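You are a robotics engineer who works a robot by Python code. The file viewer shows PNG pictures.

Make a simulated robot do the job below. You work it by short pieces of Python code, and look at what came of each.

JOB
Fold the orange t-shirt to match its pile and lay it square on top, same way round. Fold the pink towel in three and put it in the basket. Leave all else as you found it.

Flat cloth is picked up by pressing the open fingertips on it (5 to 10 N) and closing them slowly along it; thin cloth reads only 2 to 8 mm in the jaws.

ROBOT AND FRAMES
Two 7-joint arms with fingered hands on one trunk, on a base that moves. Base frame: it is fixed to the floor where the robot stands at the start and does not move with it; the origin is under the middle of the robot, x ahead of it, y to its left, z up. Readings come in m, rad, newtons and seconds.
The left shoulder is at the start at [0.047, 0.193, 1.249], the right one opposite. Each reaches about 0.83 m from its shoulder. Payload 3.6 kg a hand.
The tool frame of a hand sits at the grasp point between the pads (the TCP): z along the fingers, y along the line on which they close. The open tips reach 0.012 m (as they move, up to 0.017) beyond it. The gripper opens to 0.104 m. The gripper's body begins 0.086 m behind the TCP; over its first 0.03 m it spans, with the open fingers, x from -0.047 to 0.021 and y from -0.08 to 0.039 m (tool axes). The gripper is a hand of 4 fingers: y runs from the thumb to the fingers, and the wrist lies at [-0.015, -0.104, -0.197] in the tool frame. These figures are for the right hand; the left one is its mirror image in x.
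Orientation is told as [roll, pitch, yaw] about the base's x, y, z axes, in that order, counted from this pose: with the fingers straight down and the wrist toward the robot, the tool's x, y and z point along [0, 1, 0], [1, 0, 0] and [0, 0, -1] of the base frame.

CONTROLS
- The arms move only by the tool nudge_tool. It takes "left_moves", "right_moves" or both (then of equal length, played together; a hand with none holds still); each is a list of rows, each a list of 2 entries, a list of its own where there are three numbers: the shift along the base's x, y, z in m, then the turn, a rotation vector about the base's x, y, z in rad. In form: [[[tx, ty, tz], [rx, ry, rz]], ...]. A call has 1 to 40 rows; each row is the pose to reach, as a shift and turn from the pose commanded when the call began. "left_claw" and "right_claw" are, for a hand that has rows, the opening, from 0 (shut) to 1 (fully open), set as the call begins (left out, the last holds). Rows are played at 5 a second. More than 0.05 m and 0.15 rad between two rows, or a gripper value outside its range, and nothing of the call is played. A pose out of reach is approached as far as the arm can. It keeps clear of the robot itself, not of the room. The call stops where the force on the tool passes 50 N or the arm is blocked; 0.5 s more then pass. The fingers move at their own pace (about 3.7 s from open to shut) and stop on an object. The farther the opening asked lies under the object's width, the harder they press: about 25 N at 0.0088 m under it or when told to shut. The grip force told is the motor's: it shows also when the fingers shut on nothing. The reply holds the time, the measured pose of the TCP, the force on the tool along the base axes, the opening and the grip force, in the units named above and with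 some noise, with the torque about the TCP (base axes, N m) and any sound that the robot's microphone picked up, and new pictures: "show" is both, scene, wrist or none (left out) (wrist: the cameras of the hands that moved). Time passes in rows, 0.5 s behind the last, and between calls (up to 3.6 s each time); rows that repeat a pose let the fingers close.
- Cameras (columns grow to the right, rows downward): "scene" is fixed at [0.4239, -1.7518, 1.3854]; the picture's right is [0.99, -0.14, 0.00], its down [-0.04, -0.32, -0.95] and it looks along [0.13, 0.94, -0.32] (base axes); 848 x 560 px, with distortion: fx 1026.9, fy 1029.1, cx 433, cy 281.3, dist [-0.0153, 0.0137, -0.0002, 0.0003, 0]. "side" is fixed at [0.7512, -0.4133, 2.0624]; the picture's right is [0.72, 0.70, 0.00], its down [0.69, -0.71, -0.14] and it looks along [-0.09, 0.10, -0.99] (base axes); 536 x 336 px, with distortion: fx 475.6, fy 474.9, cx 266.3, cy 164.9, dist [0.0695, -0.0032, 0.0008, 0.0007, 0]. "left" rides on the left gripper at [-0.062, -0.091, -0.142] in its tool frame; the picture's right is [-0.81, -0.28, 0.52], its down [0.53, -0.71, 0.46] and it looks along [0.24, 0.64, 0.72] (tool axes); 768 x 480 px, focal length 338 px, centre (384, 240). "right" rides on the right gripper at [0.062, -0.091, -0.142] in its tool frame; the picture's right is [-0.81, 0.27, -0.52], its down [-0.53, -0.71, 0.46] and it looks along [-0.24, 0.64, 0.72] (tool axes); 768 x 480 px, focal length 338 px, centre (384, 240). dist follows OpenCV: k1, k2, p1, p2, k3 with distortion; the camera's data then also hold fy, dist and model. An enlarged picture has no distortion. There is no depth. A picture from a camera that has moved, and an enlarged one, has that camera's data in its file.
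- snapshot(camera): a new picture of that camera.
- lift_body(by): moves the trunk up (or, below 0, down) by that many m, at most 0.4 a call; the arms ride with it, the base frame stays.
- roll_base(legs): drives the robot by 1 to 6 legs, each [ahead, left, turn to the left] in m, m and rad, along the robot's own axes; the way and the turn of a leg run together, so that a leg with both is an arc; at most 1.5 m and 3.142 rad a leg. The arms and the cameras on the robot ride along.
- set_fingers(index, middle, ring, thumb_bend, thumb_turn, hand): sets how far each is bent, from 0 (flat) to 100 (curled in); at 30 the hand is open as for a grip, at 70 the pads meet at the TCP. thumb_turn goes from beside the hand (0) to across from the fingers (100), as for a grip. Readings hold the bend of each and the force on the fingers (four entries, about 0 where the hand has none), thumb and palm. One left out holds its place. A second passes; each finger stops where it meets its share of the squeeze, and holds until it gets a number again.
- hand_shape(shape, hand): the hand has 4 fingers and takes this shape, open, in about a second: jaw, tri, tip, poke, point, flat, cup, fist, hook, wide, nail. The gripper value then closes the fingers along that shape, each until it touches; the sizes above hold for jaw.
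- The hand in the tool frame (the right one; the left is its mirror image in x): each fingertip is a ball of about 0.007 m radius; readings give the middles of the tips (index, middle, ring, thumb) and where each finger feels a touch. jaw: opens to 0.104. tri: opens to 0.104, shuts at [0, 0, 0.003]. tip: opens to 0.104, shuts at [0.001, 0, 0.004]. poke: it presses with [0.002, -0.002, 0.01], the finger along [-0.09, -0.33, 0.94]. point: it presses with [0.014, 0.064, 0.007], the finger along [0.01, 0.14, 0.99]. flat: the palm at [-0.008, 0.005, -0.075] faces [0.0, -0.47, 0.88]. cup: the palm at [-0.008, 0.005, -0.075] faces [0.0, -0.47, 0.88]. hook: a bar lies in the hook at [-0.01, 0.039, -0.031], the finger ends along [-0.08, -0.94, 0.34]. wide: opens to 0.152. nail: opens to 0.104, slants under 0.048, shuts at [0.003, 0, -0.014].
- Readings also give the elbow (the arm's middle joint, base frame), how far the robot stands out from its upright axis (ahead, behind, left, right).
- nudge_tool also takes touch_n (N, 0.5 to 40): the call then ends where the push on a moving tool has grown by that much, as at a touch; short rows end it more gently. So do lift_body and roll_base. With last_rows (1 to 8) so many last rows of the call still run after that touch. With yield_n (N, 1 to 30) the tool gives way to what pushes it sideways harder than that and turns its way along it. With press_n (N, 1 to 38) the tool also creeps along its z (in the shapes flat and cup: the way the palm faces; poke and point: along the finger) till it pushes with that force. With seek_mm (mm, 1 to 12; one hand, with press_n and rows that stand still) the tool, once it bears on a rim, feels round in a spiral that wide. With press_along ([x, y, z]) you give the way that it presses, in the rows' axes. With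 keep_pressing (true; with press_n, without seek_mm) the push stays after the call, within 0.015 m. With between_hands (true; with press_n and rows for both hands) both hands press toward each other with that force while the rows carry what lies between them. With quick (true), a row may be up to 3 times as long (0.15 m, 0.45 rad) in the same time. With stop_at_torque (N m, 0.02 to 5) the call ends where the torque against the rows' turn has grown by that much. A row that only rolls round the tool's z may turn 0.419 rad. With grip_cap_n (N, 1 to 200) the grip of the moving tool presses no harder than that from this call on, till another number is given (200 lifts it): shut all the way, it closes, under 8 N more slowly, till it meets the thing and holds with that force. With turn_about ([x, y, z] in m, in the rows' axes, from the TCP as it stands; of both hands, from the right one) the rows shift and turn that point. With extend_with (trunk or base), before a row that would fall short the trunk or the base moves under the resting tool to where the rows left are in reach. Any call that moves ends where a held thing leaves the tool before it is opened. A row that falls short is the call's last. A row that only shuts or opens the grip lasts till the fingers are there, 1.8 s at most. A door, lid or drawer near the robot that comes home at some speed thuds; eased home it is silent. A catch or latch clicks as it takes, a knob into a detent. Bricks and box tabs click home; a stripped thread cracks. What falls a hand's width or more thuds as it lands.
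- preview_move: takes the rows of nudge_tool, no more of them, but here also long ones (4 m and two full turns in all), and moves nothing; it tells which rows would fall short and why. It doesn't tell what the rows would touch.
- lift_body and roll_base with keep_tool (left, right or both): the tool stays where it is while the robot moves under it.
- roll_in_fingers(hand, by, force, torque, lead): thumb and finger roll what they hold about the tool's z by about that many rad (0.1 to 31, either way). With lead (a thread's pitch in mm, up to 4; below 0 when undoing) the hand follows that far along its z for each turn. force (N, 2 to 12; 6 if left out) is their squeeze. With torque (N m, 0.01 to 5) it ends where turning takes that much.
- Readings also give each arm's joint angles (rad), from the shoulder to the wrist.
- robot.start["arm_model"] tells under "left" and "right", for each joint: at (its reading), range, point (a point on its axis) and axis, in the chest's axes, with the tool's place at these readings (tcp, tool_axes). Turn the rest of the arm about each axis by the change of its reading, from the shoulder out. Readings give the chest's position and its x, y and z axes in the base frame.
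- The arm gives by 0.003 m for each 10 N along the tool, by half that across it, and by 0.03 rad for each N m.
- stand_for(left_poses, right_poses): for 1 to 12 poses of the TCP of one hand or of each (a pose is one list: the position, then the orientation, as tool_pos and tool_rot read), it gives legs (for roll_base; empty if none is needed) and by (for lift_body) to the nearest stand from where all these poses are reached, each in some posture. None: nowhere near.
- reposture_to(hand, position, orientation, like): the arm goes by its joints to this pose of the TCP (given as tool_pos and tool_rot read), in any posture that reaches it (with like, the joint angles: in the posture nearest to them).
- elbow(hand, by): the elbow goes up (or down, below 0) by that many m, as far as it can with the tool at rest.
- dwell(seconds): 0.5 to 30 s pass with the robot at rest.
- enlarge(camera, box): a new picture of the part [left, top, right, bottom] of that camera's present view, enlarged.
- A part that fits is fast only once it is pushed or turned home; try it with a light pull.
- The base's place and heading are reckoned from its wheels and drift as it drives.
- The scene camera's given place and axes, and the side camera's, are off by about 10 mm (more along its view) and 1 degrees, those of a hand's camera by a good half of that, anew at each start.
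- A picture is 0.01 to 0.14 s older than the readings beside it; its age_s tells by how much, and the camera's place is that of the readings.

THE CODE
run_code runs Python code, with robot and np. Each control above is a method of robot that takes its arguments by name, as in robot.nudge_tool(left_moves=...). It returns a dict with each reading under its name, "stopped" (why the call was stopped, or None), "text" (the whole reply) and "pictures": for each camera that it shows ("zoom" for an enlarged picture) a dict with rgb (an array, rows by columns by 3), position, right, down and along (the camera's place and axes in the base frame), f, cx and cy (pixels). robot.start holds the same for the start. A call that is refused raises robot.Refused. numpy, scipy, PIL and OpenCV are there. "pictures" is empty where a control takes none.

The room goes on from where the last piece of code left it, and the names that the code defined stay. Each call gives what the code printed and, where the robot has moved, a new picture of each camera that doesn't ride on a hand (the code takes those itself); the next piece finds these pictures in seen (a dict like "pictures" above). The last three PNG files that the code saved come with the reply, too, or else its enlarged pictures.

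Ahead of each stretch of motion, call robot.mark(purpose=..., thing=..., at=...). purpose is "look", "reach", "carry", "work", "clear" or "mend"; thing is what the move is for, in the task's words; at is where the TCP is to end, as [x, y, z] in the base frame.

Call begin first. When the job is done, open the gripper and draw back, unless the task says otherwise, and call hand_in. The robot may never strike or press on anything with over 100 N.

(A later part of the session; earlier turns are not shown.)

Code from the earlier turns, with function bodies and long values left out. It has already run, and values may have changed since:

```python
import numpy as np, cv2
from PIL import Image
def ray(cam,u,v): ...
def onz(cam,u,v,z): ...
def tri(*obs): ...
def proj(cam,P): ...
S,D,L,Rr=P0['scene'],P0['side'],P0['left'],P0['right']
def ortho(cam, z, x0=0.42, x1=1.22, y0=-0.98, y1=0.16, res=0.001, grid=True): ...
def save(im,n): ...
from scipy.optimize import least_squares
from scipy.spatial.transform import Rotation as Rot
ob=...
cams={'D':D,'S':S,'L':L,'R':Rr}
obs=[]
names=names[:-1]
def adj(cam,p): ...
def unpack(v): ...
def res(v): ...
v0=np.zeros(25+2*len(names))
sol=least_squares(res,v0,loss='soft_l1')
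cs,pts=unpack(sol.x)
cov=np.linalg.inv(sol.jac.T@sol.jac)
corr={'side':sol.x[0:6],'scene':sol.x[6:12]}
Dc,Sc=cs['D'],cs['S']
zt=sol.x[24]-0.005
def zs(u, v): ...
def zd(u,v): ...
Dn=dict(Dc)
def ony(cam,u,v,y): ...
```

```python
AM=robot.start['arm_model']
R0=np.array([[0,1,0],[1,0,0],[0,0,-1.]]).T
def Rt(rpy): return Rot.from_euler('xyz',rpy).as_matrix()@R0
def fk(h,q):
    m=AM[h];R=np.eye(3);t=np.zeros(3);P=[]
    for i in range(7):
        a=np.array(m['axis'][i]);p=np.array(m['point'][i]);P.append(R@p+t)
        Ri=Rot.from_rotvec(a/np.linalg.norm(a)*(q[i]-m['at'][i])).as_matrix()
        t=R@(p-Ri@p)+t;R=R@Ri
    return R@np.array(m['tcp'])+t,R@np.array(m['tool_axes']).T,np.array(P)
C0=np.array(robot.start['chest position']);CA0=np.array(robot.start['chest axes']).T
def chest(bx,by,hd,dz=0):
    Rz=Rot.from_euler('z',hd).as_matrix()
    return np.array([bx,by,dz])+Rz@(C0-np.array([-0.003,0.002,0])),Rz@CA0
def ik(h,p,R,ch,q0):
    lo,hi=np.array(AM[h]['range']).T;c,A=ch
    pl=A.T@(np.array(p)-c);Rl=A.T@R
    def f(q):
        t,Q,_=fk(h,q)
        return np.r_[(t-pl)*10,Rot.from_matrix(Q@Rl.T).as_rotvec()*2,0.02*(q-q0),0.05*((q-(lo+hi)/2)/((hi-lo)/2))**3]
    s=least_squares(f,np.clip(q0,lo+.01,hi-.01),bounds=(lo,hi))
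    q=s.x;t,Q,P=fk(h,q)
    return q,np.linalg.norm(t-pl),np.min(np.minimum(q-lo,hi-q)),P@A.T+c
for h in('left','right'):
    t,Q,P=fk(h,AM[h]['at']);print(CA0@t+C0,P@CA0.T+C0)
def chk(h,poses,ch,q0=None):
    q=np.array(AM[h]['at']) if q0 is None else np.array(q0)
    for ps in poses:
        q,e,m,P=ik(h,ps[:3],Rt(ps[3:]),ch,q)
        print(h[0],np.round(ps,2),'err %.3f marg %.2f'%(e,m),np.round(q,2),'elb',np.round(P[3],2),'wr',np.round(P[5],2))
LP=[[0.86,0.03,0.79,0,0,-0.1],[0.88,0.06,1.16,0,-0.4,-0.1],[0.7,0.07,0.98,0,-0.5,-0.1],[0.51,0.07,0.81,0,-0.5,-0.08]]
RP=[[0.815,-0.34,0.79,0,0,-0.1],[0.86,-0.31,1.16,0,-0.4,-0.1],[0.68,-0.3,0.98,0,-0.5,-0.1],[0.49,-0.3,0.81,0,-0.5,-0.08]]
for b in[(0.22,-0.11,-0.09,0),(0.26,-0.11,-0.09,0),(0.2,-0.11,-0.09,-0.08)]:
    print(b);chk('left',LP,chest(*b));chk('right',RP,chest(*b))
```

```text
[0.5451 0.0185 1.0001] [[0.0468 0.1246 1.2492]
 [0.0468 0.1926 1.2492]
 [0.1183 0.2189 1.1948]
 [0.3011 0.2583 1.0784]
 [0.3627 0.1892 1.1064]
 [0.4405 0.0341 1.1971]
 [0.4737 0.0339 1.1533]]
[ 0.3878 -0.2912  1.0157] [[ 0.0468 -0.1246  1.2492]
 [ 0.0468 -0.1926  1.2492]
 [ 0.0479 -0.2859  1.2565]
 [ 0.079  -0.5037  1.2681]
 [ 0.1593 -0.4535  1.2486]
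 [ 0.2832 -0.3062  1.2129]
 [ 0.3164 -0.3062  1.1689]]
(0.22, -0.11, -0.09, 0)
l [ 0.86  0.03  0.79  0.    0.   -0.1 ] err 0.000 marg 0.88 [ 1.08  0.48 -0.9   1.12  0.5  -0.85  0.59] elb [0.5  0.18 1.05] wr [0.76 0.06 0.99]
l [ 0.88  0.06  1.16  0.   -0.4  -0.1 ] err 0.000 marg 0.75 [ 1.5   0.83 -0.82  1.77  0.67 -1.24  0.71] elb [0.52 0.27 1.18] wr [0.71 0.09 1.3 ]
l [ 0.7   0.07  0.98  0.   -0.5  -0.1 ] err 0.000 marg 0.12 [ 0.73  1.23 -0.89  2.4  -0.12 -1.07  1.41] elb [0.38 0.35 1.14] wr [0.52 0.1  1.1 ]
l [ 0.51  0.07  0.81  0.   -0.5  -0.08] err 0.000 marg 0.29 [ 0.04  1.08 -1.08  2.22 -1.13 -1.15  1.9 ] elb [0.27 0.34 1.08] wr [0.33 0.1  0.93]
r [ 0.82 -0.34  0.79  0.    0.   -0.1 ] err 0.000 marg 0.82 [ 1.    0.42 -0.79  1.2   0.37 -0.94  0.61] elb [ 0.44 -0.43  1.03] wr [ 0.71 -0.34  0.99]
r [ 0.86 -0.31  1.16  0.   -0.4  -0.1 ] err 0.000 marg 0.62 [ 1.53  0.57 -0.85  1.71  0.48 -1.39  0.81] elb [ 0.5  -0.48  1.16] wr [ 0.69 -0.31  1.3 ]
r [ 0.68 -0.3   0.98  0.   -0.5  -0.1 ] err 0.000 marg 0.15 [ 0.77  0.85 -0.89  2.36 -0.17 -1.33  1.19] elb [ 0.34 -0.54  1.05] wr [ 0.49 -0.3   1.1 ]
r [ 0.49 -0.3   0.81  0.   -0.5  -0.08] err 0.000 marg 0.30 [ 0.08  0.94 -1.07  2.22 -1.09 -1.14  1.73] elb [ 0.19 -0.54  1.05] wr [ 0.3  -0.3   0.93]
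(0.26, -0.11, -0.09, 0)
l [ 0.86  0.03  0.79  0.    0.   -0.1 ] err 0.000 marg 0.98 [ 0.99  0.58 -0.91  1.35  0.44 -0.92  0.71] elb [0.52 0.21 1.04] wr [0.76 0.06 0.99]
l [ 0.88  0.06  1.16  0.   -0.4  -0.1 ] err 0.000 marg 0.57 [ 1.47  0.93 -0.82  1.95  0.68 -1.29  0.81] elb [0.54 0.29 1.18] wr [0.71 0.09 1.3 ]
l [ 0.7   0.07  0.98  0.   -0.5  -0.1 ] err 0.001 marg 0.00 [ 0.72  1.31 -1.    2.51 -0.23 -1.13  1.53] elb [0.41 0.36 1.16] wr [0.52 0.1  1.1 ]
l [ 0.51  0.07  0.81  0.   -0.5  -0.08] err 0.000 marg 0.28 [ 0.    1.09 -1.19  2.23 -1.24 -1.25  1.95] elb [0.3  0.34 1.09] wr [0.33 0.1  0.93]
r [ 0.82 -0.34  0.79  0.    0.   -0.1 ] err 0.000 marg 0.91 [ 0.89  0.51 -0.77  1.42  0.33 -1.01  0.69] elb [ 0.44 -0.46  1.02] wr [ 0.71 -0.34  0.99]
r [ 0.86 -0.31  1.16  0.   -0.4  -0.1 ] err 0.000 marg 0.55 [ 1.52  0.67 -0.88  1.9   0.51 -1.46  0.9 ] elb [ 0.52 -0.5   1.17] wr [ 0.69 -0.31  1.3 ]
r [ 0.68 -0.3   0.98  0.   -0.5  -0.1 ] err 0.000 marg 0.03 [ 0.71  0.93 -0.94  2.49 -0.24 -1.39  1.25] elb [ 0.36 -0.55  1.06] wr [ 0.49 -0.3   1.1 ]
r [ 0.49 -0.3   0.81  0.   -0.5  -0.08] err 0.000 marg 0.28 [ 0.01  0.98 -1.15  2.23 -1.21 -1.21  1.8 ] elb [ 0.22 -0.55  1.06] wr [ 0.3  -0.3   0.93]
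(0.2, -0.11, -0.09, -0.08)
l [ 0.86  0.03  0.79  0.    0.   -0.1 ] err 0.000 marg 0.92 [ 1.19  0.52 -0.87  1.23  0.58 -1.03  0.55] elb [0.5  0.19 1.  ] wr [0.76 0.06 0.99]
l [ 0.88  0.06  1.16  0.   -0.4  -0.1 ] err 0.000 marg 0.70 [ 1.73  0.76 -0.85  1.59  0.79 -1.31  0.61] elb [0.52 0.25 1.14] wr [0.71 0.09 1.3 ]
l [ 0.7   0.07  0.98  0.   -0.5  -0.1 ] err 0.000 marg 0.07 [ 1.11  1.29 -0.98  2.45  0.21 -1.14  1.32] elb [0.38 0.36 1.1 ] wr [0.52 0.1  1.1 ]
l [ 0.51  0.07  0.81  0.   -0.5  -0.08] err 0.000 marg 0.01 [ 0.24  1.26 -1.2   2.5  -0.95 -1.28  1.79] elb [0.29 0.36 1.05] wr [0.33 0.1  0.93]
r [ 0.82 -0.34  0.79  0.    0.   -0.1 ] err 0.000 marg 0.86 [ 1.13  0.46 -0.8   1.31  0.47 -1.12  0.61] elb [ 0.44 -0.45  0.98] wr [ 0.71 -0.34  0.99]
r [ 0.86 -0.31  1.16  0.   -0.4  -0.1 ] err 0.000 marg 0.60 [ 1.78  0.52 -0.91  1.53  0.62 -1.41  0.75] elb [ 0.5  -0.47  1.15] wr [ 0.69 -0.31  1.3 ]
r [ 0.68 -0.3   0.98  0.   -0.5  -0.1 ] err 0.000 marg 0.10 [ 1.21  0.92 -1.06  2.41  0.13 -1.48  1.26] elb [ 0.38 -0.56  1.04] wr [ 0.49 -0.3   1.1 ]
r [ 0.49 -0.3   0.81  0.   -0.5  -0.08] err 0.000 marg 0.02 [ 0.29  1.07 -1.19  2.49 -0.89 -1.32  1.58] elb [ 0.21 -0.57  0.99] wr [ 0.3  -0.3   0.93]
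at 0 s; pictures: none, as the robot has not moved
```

```python
from scipy.interpolate import PchipInterpolator
st=dict(robot.start)
def upd(r,quiet=False):
    global st
    st={**st,**{k:v for k,v in r.items() if k!='pictures'}}
    if not quiet:
        print('t',r.get('t'),'stopped',r.get('stopped'))
        for h in('left','right'):
            if h+'_tool_pos' in r: print(' ',h,r[h+'_tool_pos'],r[h+'_tool_rot'],'F',r[h+'_contact_force'],'w',r[h+'_grip_width'],'gf',r[h+'_finger_force'],'ff',r[h+'_finger forces'])
        extra=[l for l in r['text'].split('\n') if not l.startswith(('left_','right_','t:','trunk','robot x','stands','chest'))]
        if extra: print('  ',extra)
    return r
def pose(h): return np.r_[st[h+'_tool_pos'],st[h+'_tool_rot']]
def path(h,wps,n,ease=True,ts=None):
    W=np.array([pose(h)]+[np.array(w,float) for w in wps])
    if ts is None:
        d=np.linalg.norm(np.diff(W[:,:3],axis=0),axis=1)+0.15*np.linalg.norm(np.diff(W[:,3:],axis=0),axis=1)+1e-5
        ts=np.r_[0,np.cumsum(d)]
    ts=np.array(ts,float)/ts[-1]
    s=np.arange(1,n+1)/n
    if ease: s=0.5*s+0.5*(0.5-0.5*np.cos(np.pi*s))
    return PchipInterpolator(ts,W)(s)
def rows(h,P):
    p0=pose(h);Q0=Rt(p0[3:])
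    return [[(p[:3]-p0[:3]).tolist(),Rot.from_matrix(Rt(p[3:])@Q0.T).as_rotvec().tolist()] for p in np.asarray(P,float)]
def play(Lp=None,Rp=None,quiet=False,**kw):
    if Lp is not None: kw['left_moves']=rows('left',Lp)
    if Rp is not None: kw['right_moves']=rows('right',Rp)
    return upd(robot.nudge_tool(**kw),quiet)
def prev(Lp=None,Rp=None):
    kw={}
    if Lp is not None: kw['left_moves']=rows('left',Lp)
    if Rp is not None: kw['right_moves']=rows('right',Rp)
    print(robot.preview_move(**kw)['text'])
# hand camera corrections, kept in camera axes
def camR(c): return np.array([c['right'],c['down'],c['along']]).T
hc={}
for h,c,p in(('left',L,sol.x[12:18]),('right',Rr,sol.x[18:24])): hc[h]=np.r_[camR(c).T@p[:3],camR(c).T@p[3:]]
def fixcam(name,c):
    if name in corr: return adj(c,corr[name])
    Rm=camR(c);return adj(c,np.r_[Rm@hc[name][:3],Rm@hc[name][3:]])
O=np.array([0.7298,-0.357]);th=-0.107
U=np.array([np.cos(th),np.sin(th)]);V=np.array([-np.sin(th),np.cos(th)])
gL=O+0.087*U+0.392*V;gR=O+0.087*U+0.036*V;print(gL,gR)
robot.mark(purpose='reach',thing='orange t-shirt',at=[gR[0],gR[1],0.80])
r=upd(robot.roll_base(legs=[[0.207,-0.103,-0.09]]));print(r['robot x, y, heading'],r['chest position'])
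Lp=path('left',[[*gL,0.87,0,0,th]],11);Rp=path('right',[[gR[0]-0.08,gR[1]-0.02,0.94,0,0,th],[*gR,0.87,0,0,th]],11)
prev(Lp,Rp)
r=play(Lp,Rp,left_claw=0.52,right_claw=0.52,show='wrist');P1=r['pictures'];print(r['left_fingertips'],r['right_fingertips'],r['chest position'])
save(P1['left']['rgb'],'a.png');save(P1['right']['rgb'],'b.png')
```

```text
[0.8582 0.0235] [ 0.8201 -0.3305]
t 2.1 stopped None
  left [0.7473, -0.1443, 0.9996] [0.0, -0.002, -0.098] F [0.3, -0.2, -0.4] w 0.1035 gf 0.0 ff [0.1, 0.0, 0.0, 0.0, 0.1, 0.0]
  right [0.5618, -0.4381, 1.0152] [0.0, 0.0, -0.092] F [-0.3, -0.1, -0.6] w 0.1037 gf 0.0 ff [0.0, 0.0, 0.0, 0.0, 0.0, 0.0]
[0.197, -0.1137, -0.089] [0.2308, -0.1147, 1.2558]
every row is in reach
left fingertips at the last pose, as now bent (base frame): [[0.915, 0.012, 0.867], [0.917, 0.029, 0.866], [0.92, 0.045, 0.87], [0.799, 0.03, 0.868]]
right fingertips at the last pose, as now bent (base frame): [[0.878, -0.33, 0.867], [0.877, -0.347, 0.866], [0.875, -0.364, 0.87], [0.761, -0.324, 0.868]]
t 5.3 stopped None
  left [0.8579, 0.024, 0.8708] [0.0, 0.0, -0.106] F [0.0, 0.5, -0.2] w 0.0534 gf 0.1 ff [0.0, 0.0, 0.0, 0.0, 0.1, 0.1]
  right [0.8198, -0.3296, 0.8709] [0.0, -0.002, -0.105] F [-0.1, 0.4, 0.1] w 0.0531 gf 0.1 ff [0.0, 0.0, 0.0, 0.1, 0.1, 0.1]
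   ["left joints allow a turn about the tool's z of: [1.047, -1.396]", "right joints allow a turn about the tool's z of: [1.396, -1.222]"]
[[-0.0062, 0.0337, 0.0039], [0.0106, 0.0351, 0.0041], [0.0271, 0.0349, 0.0002], [0.001, -0.0352, 0.0034]] [[0.0059, 0.0337, 0.0043], [-0.0106, 0.0337, 0.0035], [-0.0274, 0.035, -0.0005], [-0.0009, -0.0356, 0.0033]] [0.23, -0.1143, 1.2565]
at 5 s; pictures: scene, side, a.png, b.png
```

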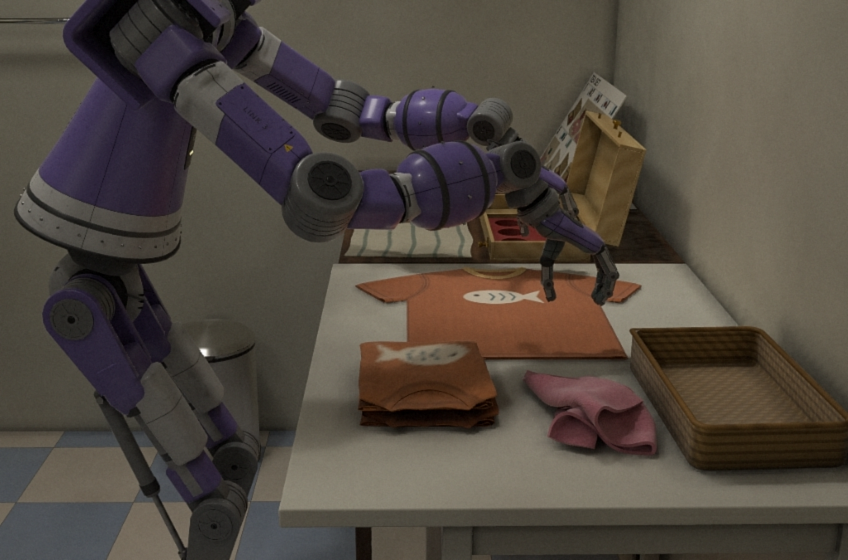

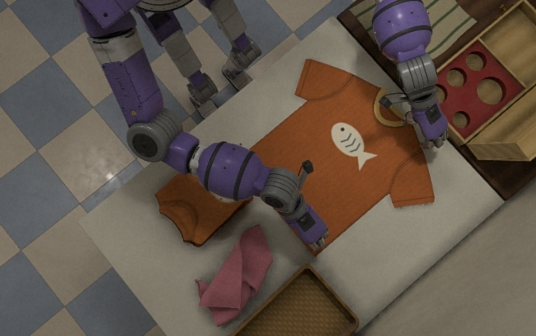

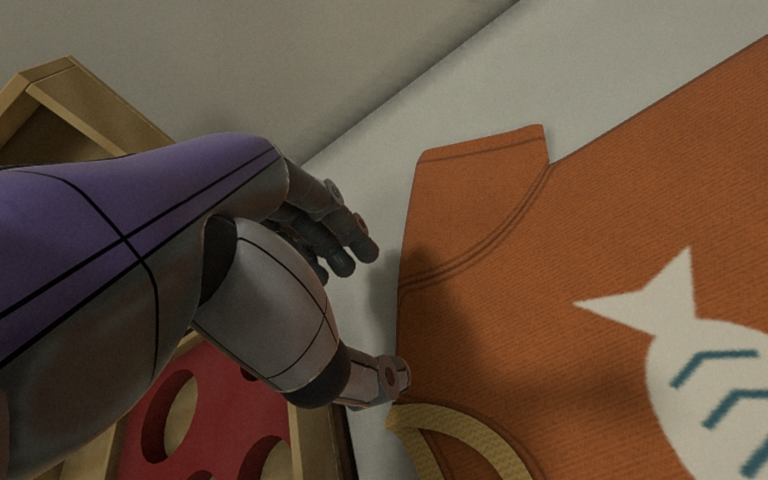

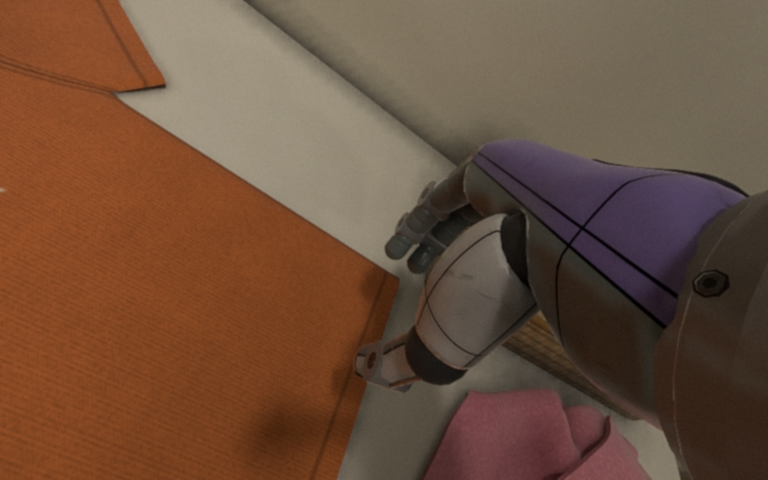

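```python
def tips(h,p=None):
    p=pose(h) if p is None else np.array(p)
    return np.array(st[h+'_fingertips'])@Rt(p[3:]).T+p[:3]
def omap(cam,z,x0,x1,y0,y1,res=0.0005,marks=()):
    im=ortho(cam,z,x0,x1,y0,y1,res)
    for m in marks: cv2.circle(im,(int(round((y1-m[1])/res)),int(round((x1-m[0])/res))),int(0.007/res),(0,255,0),1)
    return im
Lc,Rc=fixcam('left',P1['left']),fixcam('right',P1['right'])
for n,c,uv in[('tt',Lc,(572,304)),('tb',Lc,(689,246)),('fa',Lc,(550,165)),('ft',Lc,(420,153)),('fb',Lc,(542,125)),('fa',Rc,(114,94)),('fb',Rc,(165,86)),('hf',Rc,(399,277))]:
    print(n,onz(c,*uv,0.791),pts[n])
print(tri((Lc,550,165),(Rc,114,94)),tri((Lc,542,125),(Rc,165,85)))
print(proj(Lc,tips('left')),proj(P1['left'],tips('left')),proj(Rc,tips('right')),proj(P1['right'],tips('right')))
print('scene',proj(Sc,tips('right')),proj(Sc,tips('left')))
save(np.hstack([omap(Lc,0.791,0.72,1.05,-0.15,0.12,marks=tips('left')),omap(Rc,0.791,0.72,1.05,-0.45,-0.1,marks=tips('right'))]),'a.png')
def zoom(cam,box,n=None,g=0.75,marks=()):
    z=robot.enlarge(camera=cam,box=box)['pictures']['zoom'];z=fixcam(cam,z)
    im=(255*(z['rgb']/255.)**g).astype(np.uint8)
    if len(marks):
        for u,v in proj(z,marks): cv2.circle(im,(int(u),int(v)),3,(0,255,0),1)
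    if n: save(im,n)
    return z
z=zoom('scene',[510,230,650,330],'b.png',marks=np.vstack([tips('left'),tips('right')]))
z=zoom('side',[280,100,460,270],'c.png',marks=np.vstack([tips('left'),tips('right')]))
```

```text
tt [ 0.8322 -0.0599  0.791 ] [ 0.8319 -0.0599  0.7923]
tb [ 0.8253 -0.125   0.791 ] [ 0.8249 -0.1255  0.7923]
fa [ 0.9219 -0.1146  0.791 ] [ 0.9231 -0.1154  0.7903]
ft [ 1.0238 -0.0498  0.791 ] [ 1.023  -0.0519  0.7903]
fb [ 0.9577 -0.135   0.791 ] [ 0.9597 -0.1337  0.7903]
fa [ 0.9233 -0.1209  0.791 ] [ 0.9231 -0.1154  0.7903]
fb [ 0.9556 -0.1376  0.791 ] [ 0.9597 -0.1337  0.7903]
hf [ 0.8946 -0.3735  0.791 ] [ 0.8941 -0.3749  0.7903]
(array([ 0.9276, -0.1173,  0.7846]), [0.0008, 0.0008]) (array([ 0.959 , -0.1359,  0.7889]), [0.0004, 0.0004])
[[370.2682 254.3406]
 [346.9682 267.2458]
 [321.2391 278.8467]
 [393.5678 377.1865]] [[377.2313 251.5861]
 [354.5752 264.4851]
 [329.6685 276.0325]
 [402.7851 367.976 ]] [[393.8636 253.9898]
 [415.9057 267.333 ]
 [441.1923 276.9774]
 [369.0861 366.9507]] [[391.4446 254.2834]
 [414.0964 268.0122]
 [440.0541 277.9357]
 [365.1622 371.1964]]
scene [[594.4518 299.9123]
 [596.3763 303.0928]
 [599.3627 304.371 ]
 [549.516  301.0837]] [[562.5592 236.9986]
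 [562.0167 234.5835]
 [560.7458 230.1303]
 [524.6617 235.7426]]
at 5 s; pictures: a.png, b.png, c.png
```

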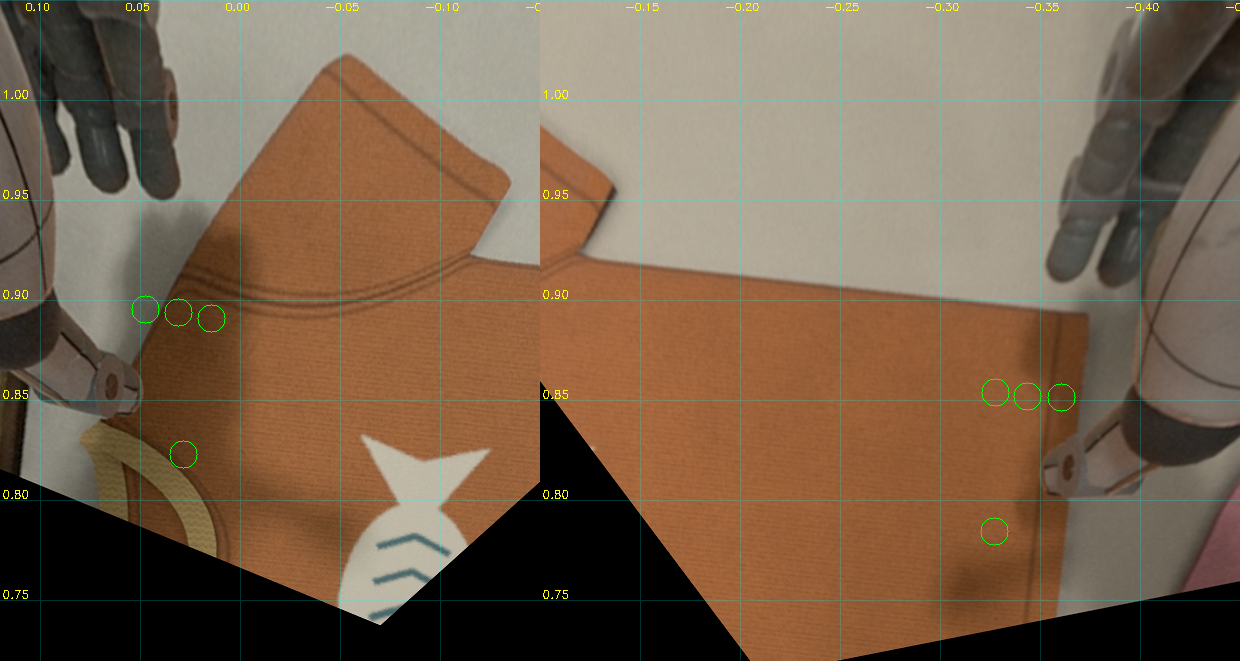

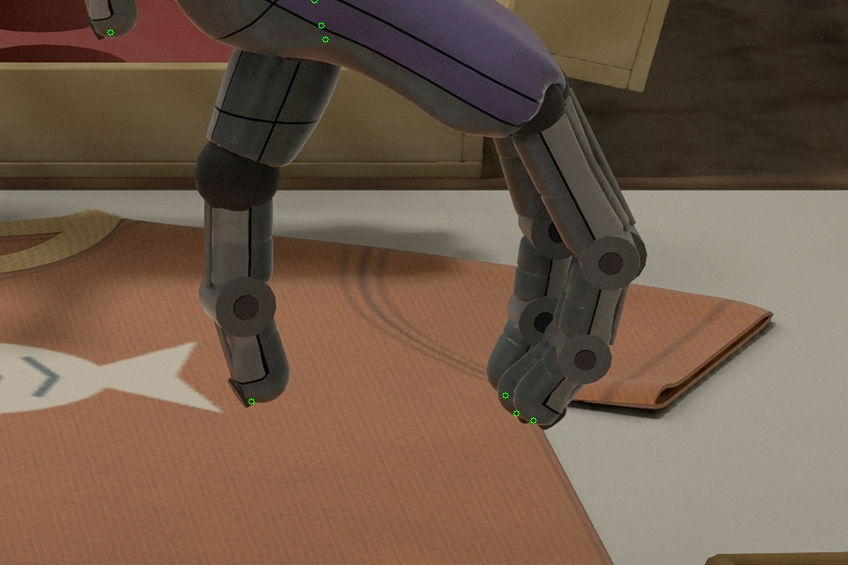

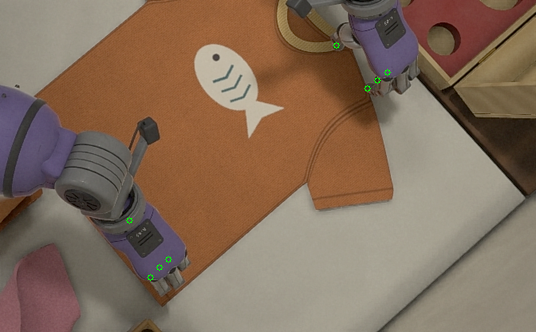

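```python
gL=O+0.087*U+0.384*V;gR=O+0.087*U+0.035*V
robot.mark(purpose='reach',thing='orange t-shirt',at=[gR[0],gR[1],0.797])
r=play(path('left',[[*gL,0.808,0,0,th]],4),path('right',[[*gR,0.808,0,0,th]],4))
def hold(hands,n,quiet=False,**kw):
    for h in hands: kw[h+'_moves']=[[[0,0,0],[0,0,0]]]*n
    return upd(robot.nudge_tool(**kw),quiet)
r=hold(['left','right'],5,press_n=7)
print(r['left_fingertips'],r['right_fingertips'])
z=zoom('scene',[510,270,650,370],'a.png')
```

```text
t 6.6 stopped None
  left [0.8571, 0.0154, 0.8077] [0.0, 0.0, -0.106] F [-0.1, 0.2, 0.2] w 0.0534 gf 0.0 ff [0.0, 0.0, 0.0, 0.1, 0.0, 0.0]
  right [0.8201, -0.3322, 0.8079] [0.0, -0.003, -0.106] F [-0.7, -0.1, -0.2] w 0.0531 gf 0.0 ff [0.0, 0.1, 0.0, 0.0, 0.0, 0.1]
   ["left joints allow a turn about the tool's z of: [0.873, -1.222]", "right joints allow a turn about the tool's z of: [1.047, -0.873]"]
t 7.9 stopped None
  left [0.8575, 0.0151, 0.7949] [0.0, -0.004, -0.106] F [-0.1, 0.2, 2.6] w 0.0534 gf 0.0 ff [0.1, 0.0, 0.1, 0.1, 0.0, 0.0]
  right [0.8203, -0.3319, 0.7936] [0.002, -0.005, -0.106] F [-0.8, -0.3, 1.9] w 0.0531 gf 0.1 ff [0.0, 0.0, 0.0, 0.1, 0.0, 0.0]
   ["left joints allow a turn about the tool's z of: [0.698, -1.047]", "right joints allow a turn about the tool's z of: [1.047, -0.873]"]
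[[-0.0062, 0.0337, 0.0039], [0.011, 0.0338, 0.0031], [0.0271, 0.0349, 0.0002], [0.001, -0.0352, 0.0034]] [[0.0059, 0.0337, 0.0043], [-0.0106, 0.0337, 0.0035], [-0.0274, 0.035, -0.0005], [-0.0009, -0.0356, 0.0033]]
at 8 s; pictures: scene, side, a.png
```

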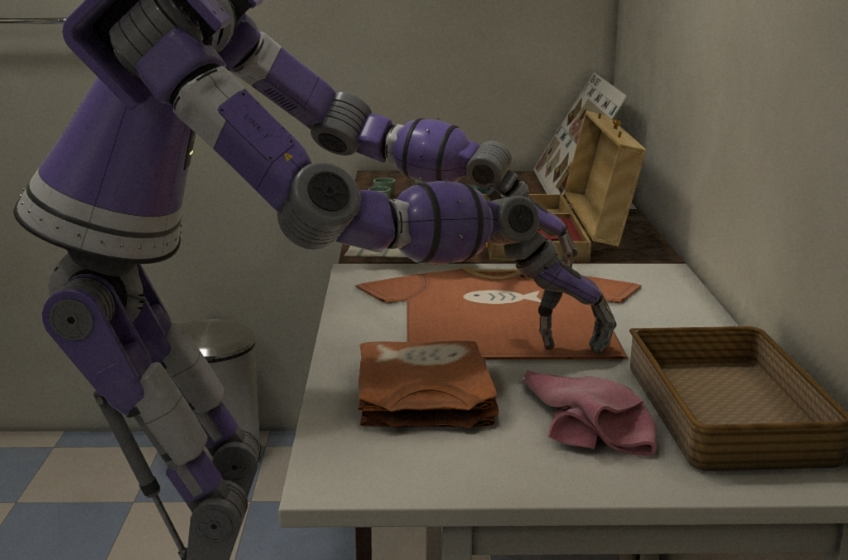

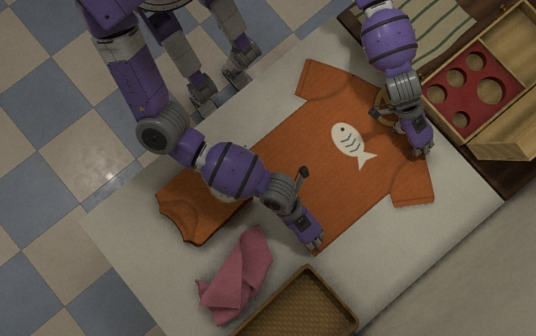

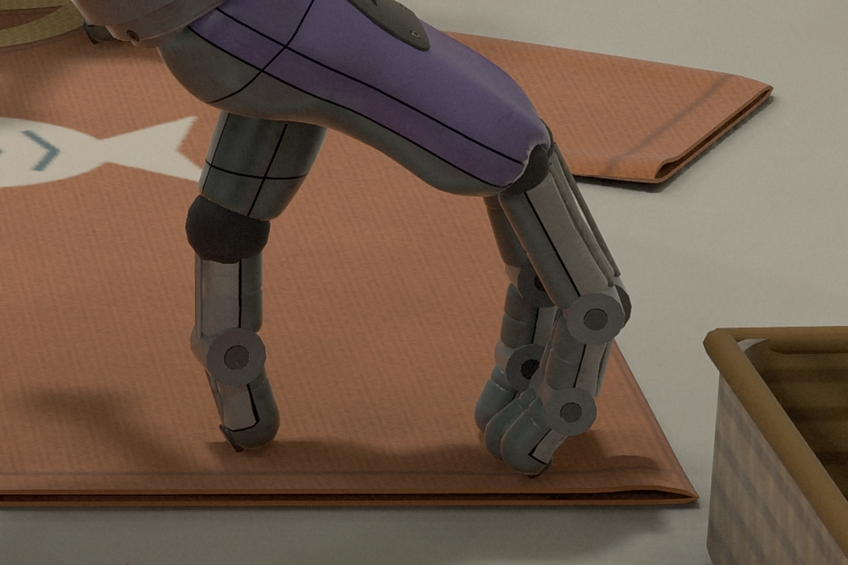

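```python
r=hold(['left','right'],4,press_n=7)
print(r['left_fingertips'],r['right_fingertips'])
r=hold(['left','right'],11,press_n=7,left_claw=0,right_claw=0,show='wrist')
print(r['left_fingertips'],r['right_fingertips'])
z=zoom('scene',[510,270,650,370],'a.png')
save(r['pictures']['left']['rgb'],'b.png');save(r['pictures']['right']['rgb'],'c.png')
```

```text
t 9.2 stopped None
  left [0.8579, 0.0149, 0.7941] [0.0, -0.007, -0.106] F [-0.5, 0.9, 7.8] w 0.0538 gf 0.0 ff [0.0, 0.0, 0.1, 0.0, 0.0, 0.1]
  right [0.8205, -0.3319, 0.7934] [0.002, 0.0, -0.106] F [-0.5, -0.5, 7.4] w 0.0545 gf 0.0 ff [0.1, 0.0, 0.1, 0.1, 0.1, 0.0]
   ["left joints allow a turn about the tool's z of: [0.698, -1.047]", "right joints allow a turn about the tool's z of: [1.047, -0.873]"]
[[-0.0062, 0.0337, 0.0039], [0.011, 0.0338, 0.0031], [0.0271, 0.0349, 0.0002], [0.001, -0.0352, 0.0034]] [[0.0054, 0.0344, 0.0032], [-0.0106, 0.0337, 0.0035], [-0.0274, 0.035, -0.0005], [-0.0009, -0.0356, 0.0033]]
t 14.0 stopped None
  left [0.8573, 0.0138, 0.7951] [-0.002, -0.005, -0.108] F [0.4, -0.9, 6.3] w 0.0 gf 24.8 ff [0.1, 0.0, 0.0, 0.0, 0.0, 0.1]
  right [0.8206, -0.3315, 0.7936] [0.003, 0.0, -0.105] F [-1.6, 0.8, 6.8] w 0.0 gf 24.3 ff [0.0, 0.0, 0.0, 0.0, 0.0, 0.0]
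   ["left joints allow a turn about the tool's z of: [0.698, -1.047]", "right joints allow a turn about the tool's z of: [1.047, -0.873]"]
[[-0.0058, 0.004, 0.004], [0.0125, 0.0024, 0.0039], [0.0276, -0.0004, 0.0006], [-0.0002, -0.0135, 0.0041]] [[0.0065, 0.0007, 0.0034], [-0.0109, 0.0004, 0.0031], [-0.026, -0.0003, 0.0015], [-0.0005, -0.0119, 0.0027]]
at 14 s; pictures: scene, side, a.png, b.png, c.png
```

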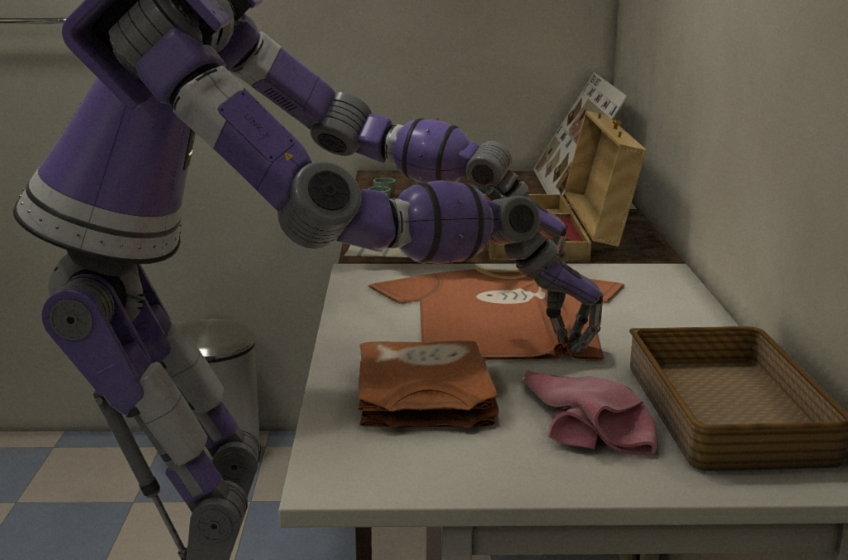

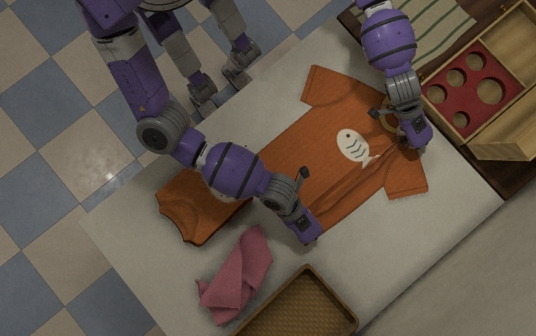

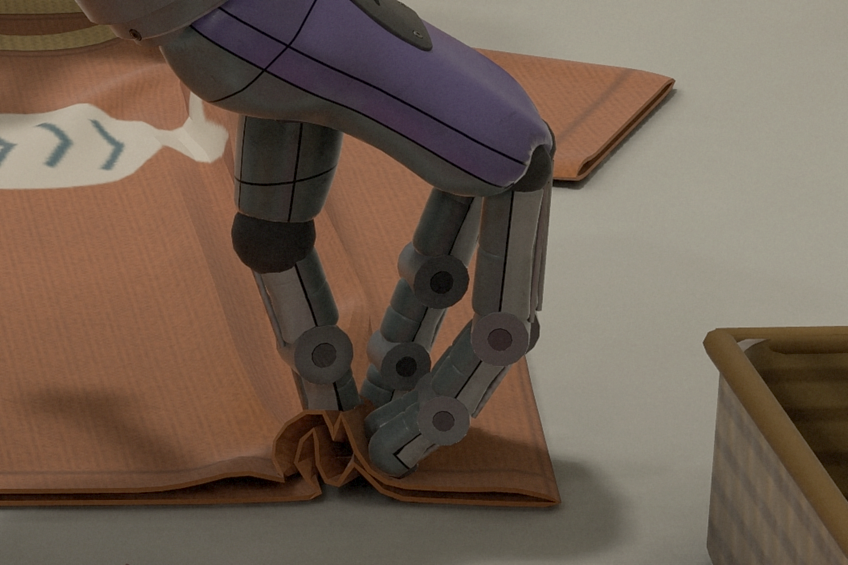

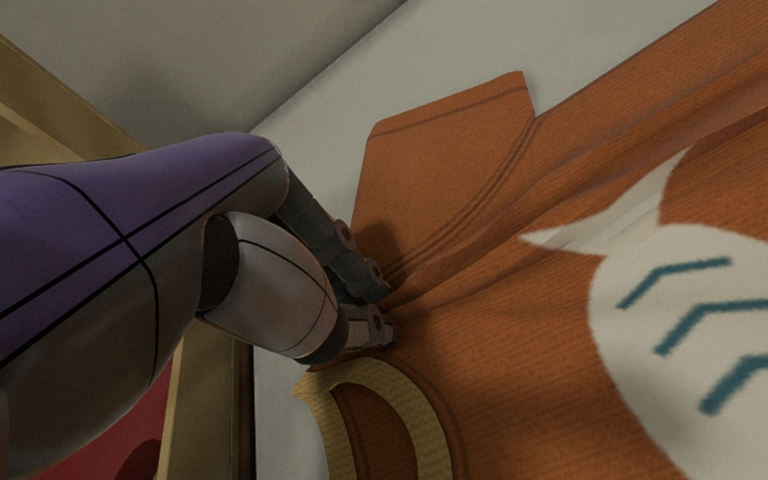

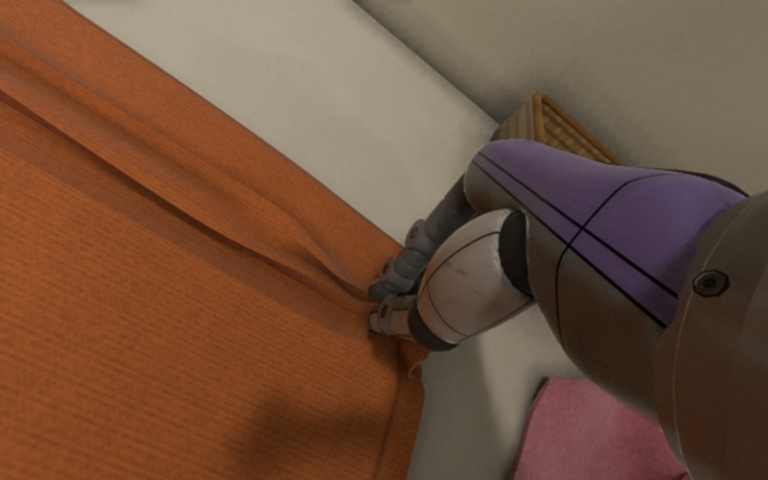

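```python
ZT=0.780  # table top: TCP 0.794 presses on it
robot.mark(purpose='work',thing='orange t-shirt',at=[0.85,-0.315,1.14])
Lp=path('left',[[0.862,0.018,0.91,0,-0.1,-0.1]],7);Rp=path('right',[[0.826,-0.330,0.91,0,-0.1,-0.1]],7)
r=play(Lp,Rp,show='wrist')
z=zoom('scene',[440,200,680,380],'a.png')
save(r['pictures']['left']['rgb'],'b.png');save(r['pictures']['right']['rgb'],'c.png')
```

```text
t 16.1 stopped None
  left [0.8618, 0.0192, 0.9059] [-0.002, -0.096, -0.096] F [0.2, -0.7, -0.2] w 0.0 gf 24.7 ff [0.1, 0.0, 0.1, 0.0, 0.0, 0.0]
  right [0.8252, -0.3305, 0.9058] [0.0, -0.098, -0.106] F [0.0, 0.8, -0.6] w 0.0 gf 25.0 ff [0.0, 0.0, 0.0, 0.0, 0.0, 0.0]
   ["left joints allow a turn about the tool's z of: [1.222, -1.571]", "right joints allow a turn about the tool's z of: [1.571, -1.396]"]
at 16 s; pictures: scene, side, a.png, b.png, c.png
```

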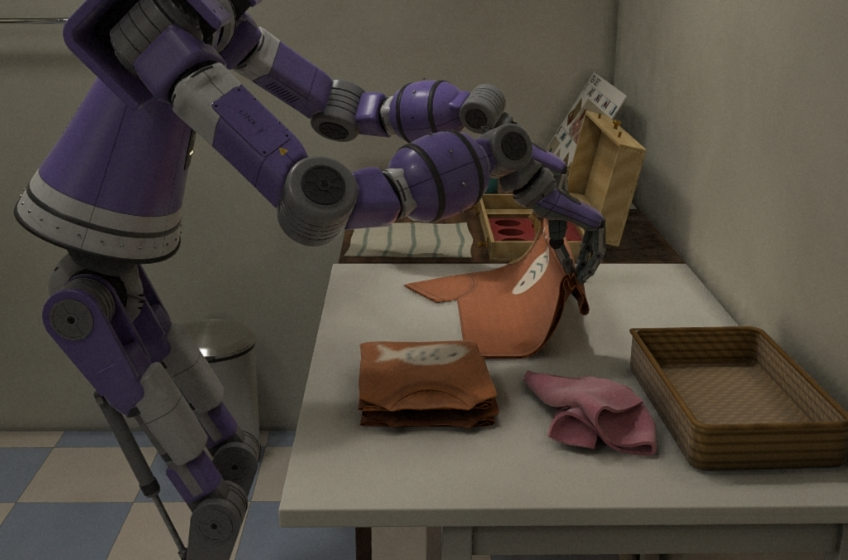

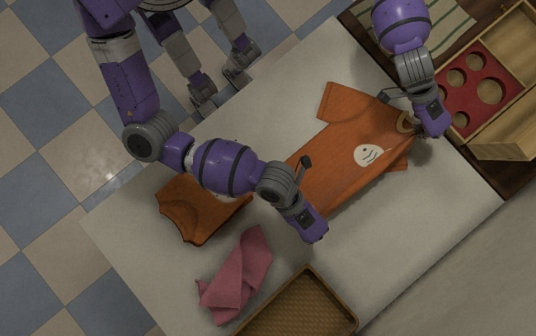

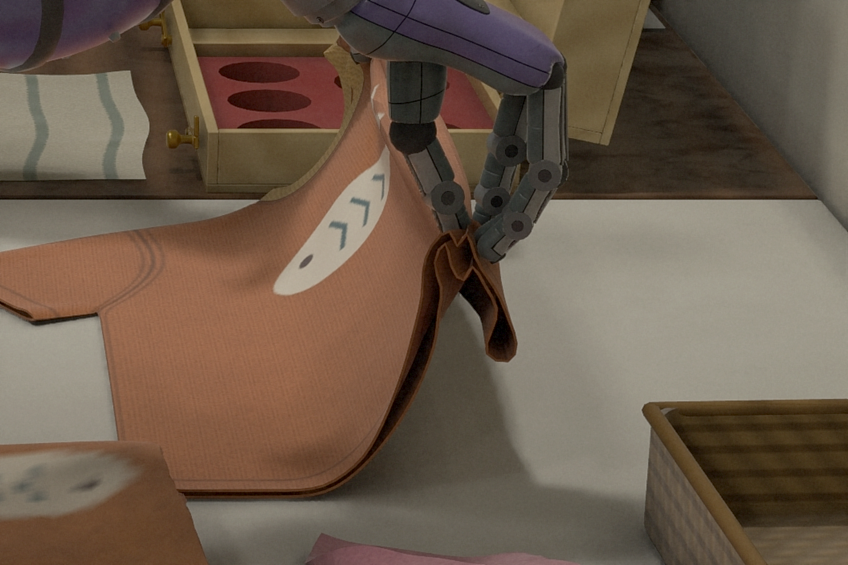

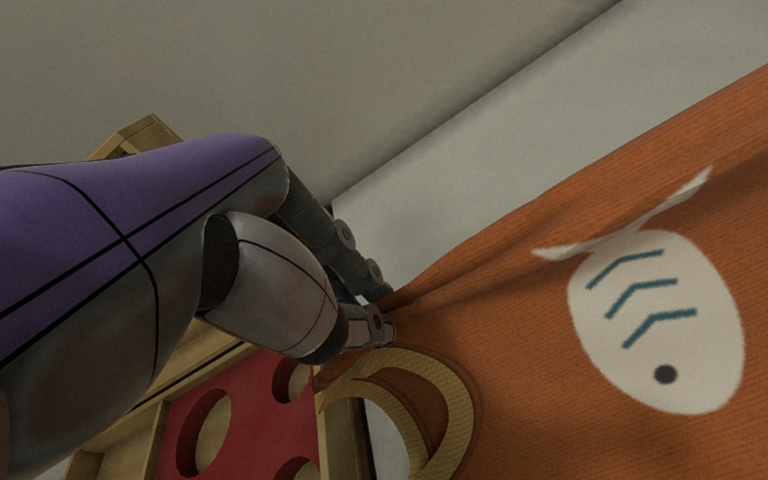

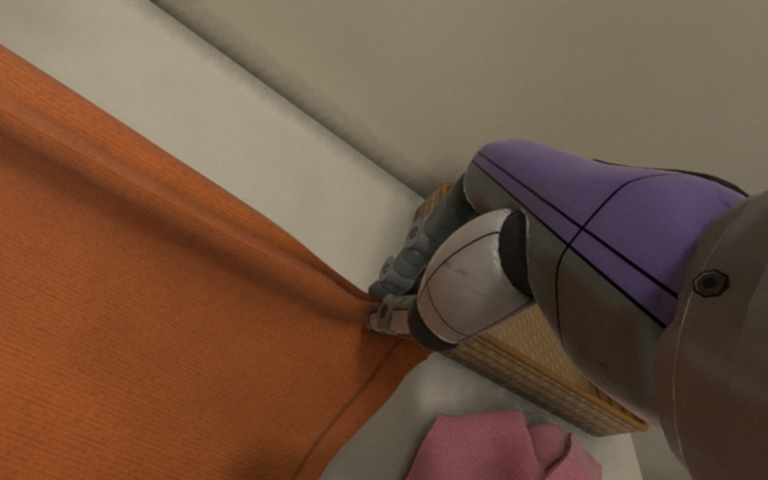

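```python
ph=-0.08
Up=np.array([np.cos(ph),np.sin(ph)]);Vp=np.array([-np.sin(ph),np.cos(ph)])
Cp=np.array([0.5755,-0.464])
def PF(u,v): return Cp+u*Up+v*Vp     # pile frame
def toPF(p): d=np.array(p)[:2]-Cp;return np.array([d@Up,d@Vp])
vR,vL=0.171,0.171+0.3505
print(PF(-0.052,vR),PF(-0.052,vL),PF(0.29,vR),PF(0.29,vL))
Lp=path('left',[[*PF(0.29,vL),1.135,0,-0.4,ph]],13);Rp=path('right',[[*PF(0.29,vR),1.135,0,-0.4,ph]],13)
prev(Lp,Rp)
r=play(Lp,Rp,show='wrist')
z=zoom('scene',[440,60,800,340],'a.png')
save(r['pictures']['left']['rgb'],'b.png');save(r['pictures']['right']['rgb'],'c.png')
```

```text
[ 0.5373 -0.2894] [0.5653 0.06  ] [ 0.8782 -0.3167] [0.9062 0.0327]
every row is in reach
left fingertips at the last pose, as now bent (base frame): [[0.911, 0.027, 1.133], [0.911, 0.046, 1.132], [0.909, 0.06, 1.134], [0.896, 0.034, 1.126]]
right fingertips at the last pose, as now bent (base frame): [[0.881, -0.311, 1.131], [0.878, -0.328, 1.132], [0.876, -0.344, 1.134], [0.868, -0.316, 1.127]]
t 19.3 stopped None
  left [0.9058, 0.0327, 1.1349] [0.003, -0.4, -0.084] F [0.2, -0.3, -0.4] w 0.0 gf 24.8 ff [0.0, 0.0, 0.0, 0.1, 0.0, 0.0]
  right [0.8778, -0.3169, 1.1352] [-0.007, -0.401, -0.073] F [-0.1, 0.9, -0.7] w 0.0 gf 25.4 ff [0.1, 0.0, 0.0, 0.0, 0.0, 0.0]
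   ["left joints allow a turn about the tool's z of: [1.571, -1.92]", "right joints allow a turn about the tool's z of: [1.745, -1.571]"]
at 20 s; pictures: scene, side, a.png, b.png, c.png
```

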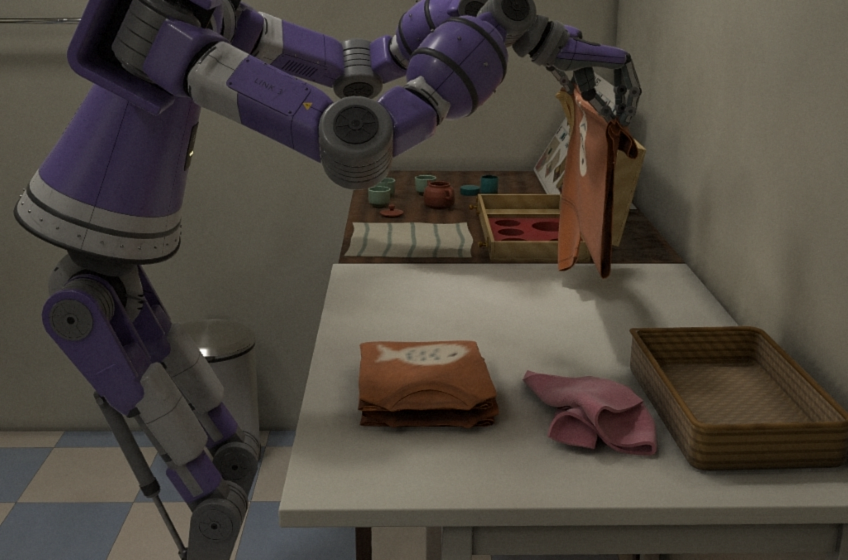

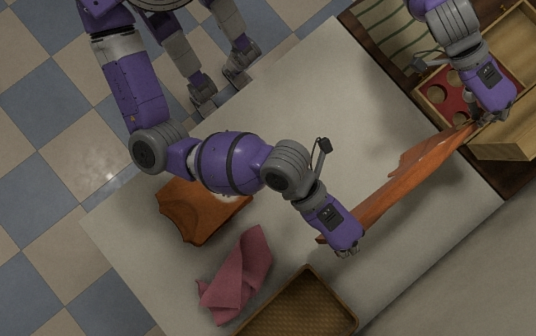

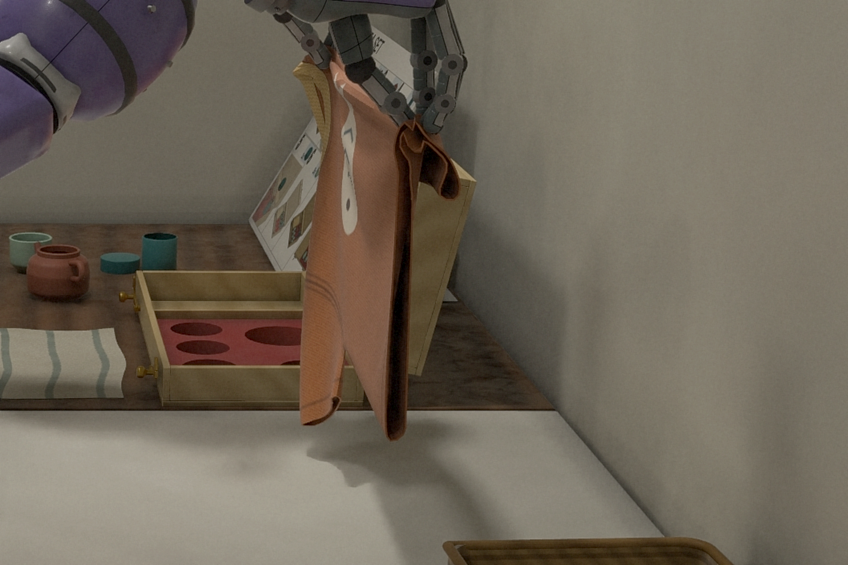

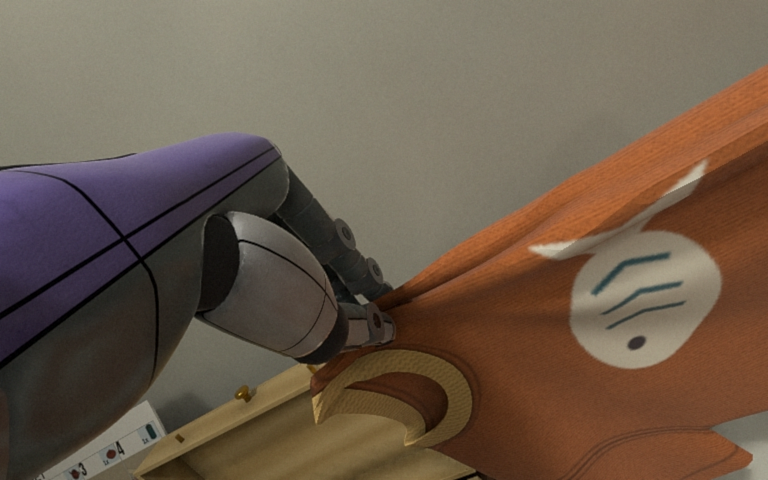

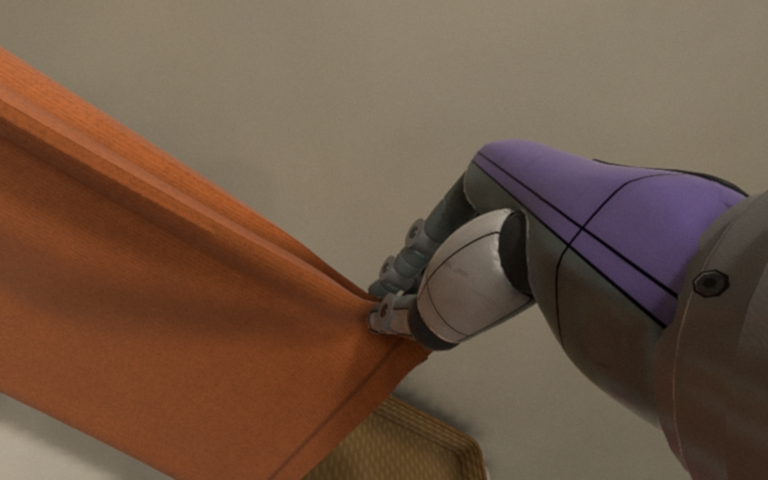

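```python
W=[(0.308,1.124,-0.4),(0.293,1.098,-0.4),(0.25,1.058,-0.38),(0.17,0.982,-0.35),(0.08,0.893,-0.4),(0.01,0.832,-0.5),(-0.045,0.808,-0.6)]
Lp=path('left',[[*PF(u,vL),z,0,p,ph] for u,z,p in W],28);Rp=path('right',[[*PF(u,vR),z,0,p,ph] for u,z,p in W],28)
prev(Lp,Rp)
chk('left',Lp[::5],chest(0.197,-0.1137,-0.089),st['left_joint angles']);chk('right',Rp[::5],chest(0.197,-0.1137,-0.089),st['right_joint angles'])
```

```text
every row is in reach
left fingertips at the last pose, as now bent (base frame): [[0.579, 0.053, 0.807], [0.579, 0.072, 0.806], [0.575, 0.087, 0.807], [0.565, 0.061, 0.798]]
right fingertips at the last pose, as now bent (base frame): [[0.549, -0.284, 0.805], [0.545, -0.301, 0.805], [0.543, -0.317, 0.807], [0.537, -0.289, 0.799]]
l [ 0.92  0.03  1.13  0.   -0.4  -0.08] err 0.000 marg 0.86 [ 1.48  0.61 -0.77  1.47  0.53 -1.15  0.6 ] elb [0.53 0.21 1.15] wr [0.75 0.06 1.27]
l [ 0.89  0.03  1.07  0.   -0.39 -0.08] err 0.000 marg 0.88 [ 1.35  0.71 -0.83  1.64  0.48 -1.11  0.75] elb [0.5  0.24 1.13] wr [0.72 0.06 1.22]
l [ 0.81  0.04  1.    0.   -0.35 -0.08] err 0.000 marg 0.59 [ 1.12  0.87 -0.86  1.92  0.36 -1.11  0.95] elb [0.45 0.28 1.11] wr [0.64 0.07 1.15]
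l [ 0.72  0.05  0.92  0.   -0.38 -0.08] err 0.000 marg 0.40 [ 0.75  0.96 -0.85  2.12  0.01 -1.04  1.18] elb [0.38 0.31 1.08] wr [0.56 0.08 1.06]
l [ 0.65  0.05  0.85  0.   -0.46 -0.08] err 0.000 marg 0.38 [ 0.34  0.94 -0.78  2.14 -0.5  -0.92  1.43] elb [0.3  0.31 1.05] wr [0.47 0.08 0.98]
l [ 0.59  0.06  0.81  0.   -0.57 -0.08] err 0.000 marg 0.42 [ 0.04  0.89 -0.71  2.09 -0.97 -0.86  1.69] elb [0.24 0.3  1.04] wr [0.4  0.09 0.92]
r [ 0.89 -0.32  1.13 -0.   -0.4  -0.08] err 0.000 marg 0.78 [ 1.49  0.44 -0.78  1.45  0.41 -1.22  0.65] elb [ 0.49 -0.45  1.15] wr [ 0.72 -0.32  1.27]
r [ 0.86 -0.32  1.07  0.   -0.39 -0.08] err 0.000 marg 0.81 [ 1.38  0.55 -0.87  1.62  0.37 -1.19  0.8 ] elb [ 0.46 -0.48  1.12] wr [ 0.69 -0.32  1.22]
r [ 0.78 -0.31  1.    0.   -0.35 -0.08] err 0.000 marg 0.61 [ 1.18  0.7  -0.94  1.9   0.26 -1.23  0.99] elb [ 0.41 -0.51  1.09] wr [ 0.61 -0.31  1.15]
r [ 0.7  -0.3   0.92  0.   -0.38 -0.08] err 0.000 marg 0.41 [ 0.84  0.78 -0.95  2.1  -0.06 -1.19  1.16] elb [ 0.34 -0.52  1.05] wr [ 0.53 -0.3   1.06]
r [ 0.62 -0.3   0.85  0.   -0.46 -0.08] err 0.000 marg 0.39 [ 0.45  0.77 -0.91  2.13 -0.52 -1.05  1.33] elb [ 0.25 -0.52  1.01] wr [ 0.44 -0.3   0.98]
r [ 0.56 -0.29  0.81  0.   -0.57 -0.08] err 0.000 marg 0.43 [ 0.17  0.74 -0.86  2.08 -0.95 -0.95  1.54] elb [ 0.19 -0.5   1.  ] wr [ 0.37 -0.29  0.92]
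at 20 s; pictures: scene, side
```

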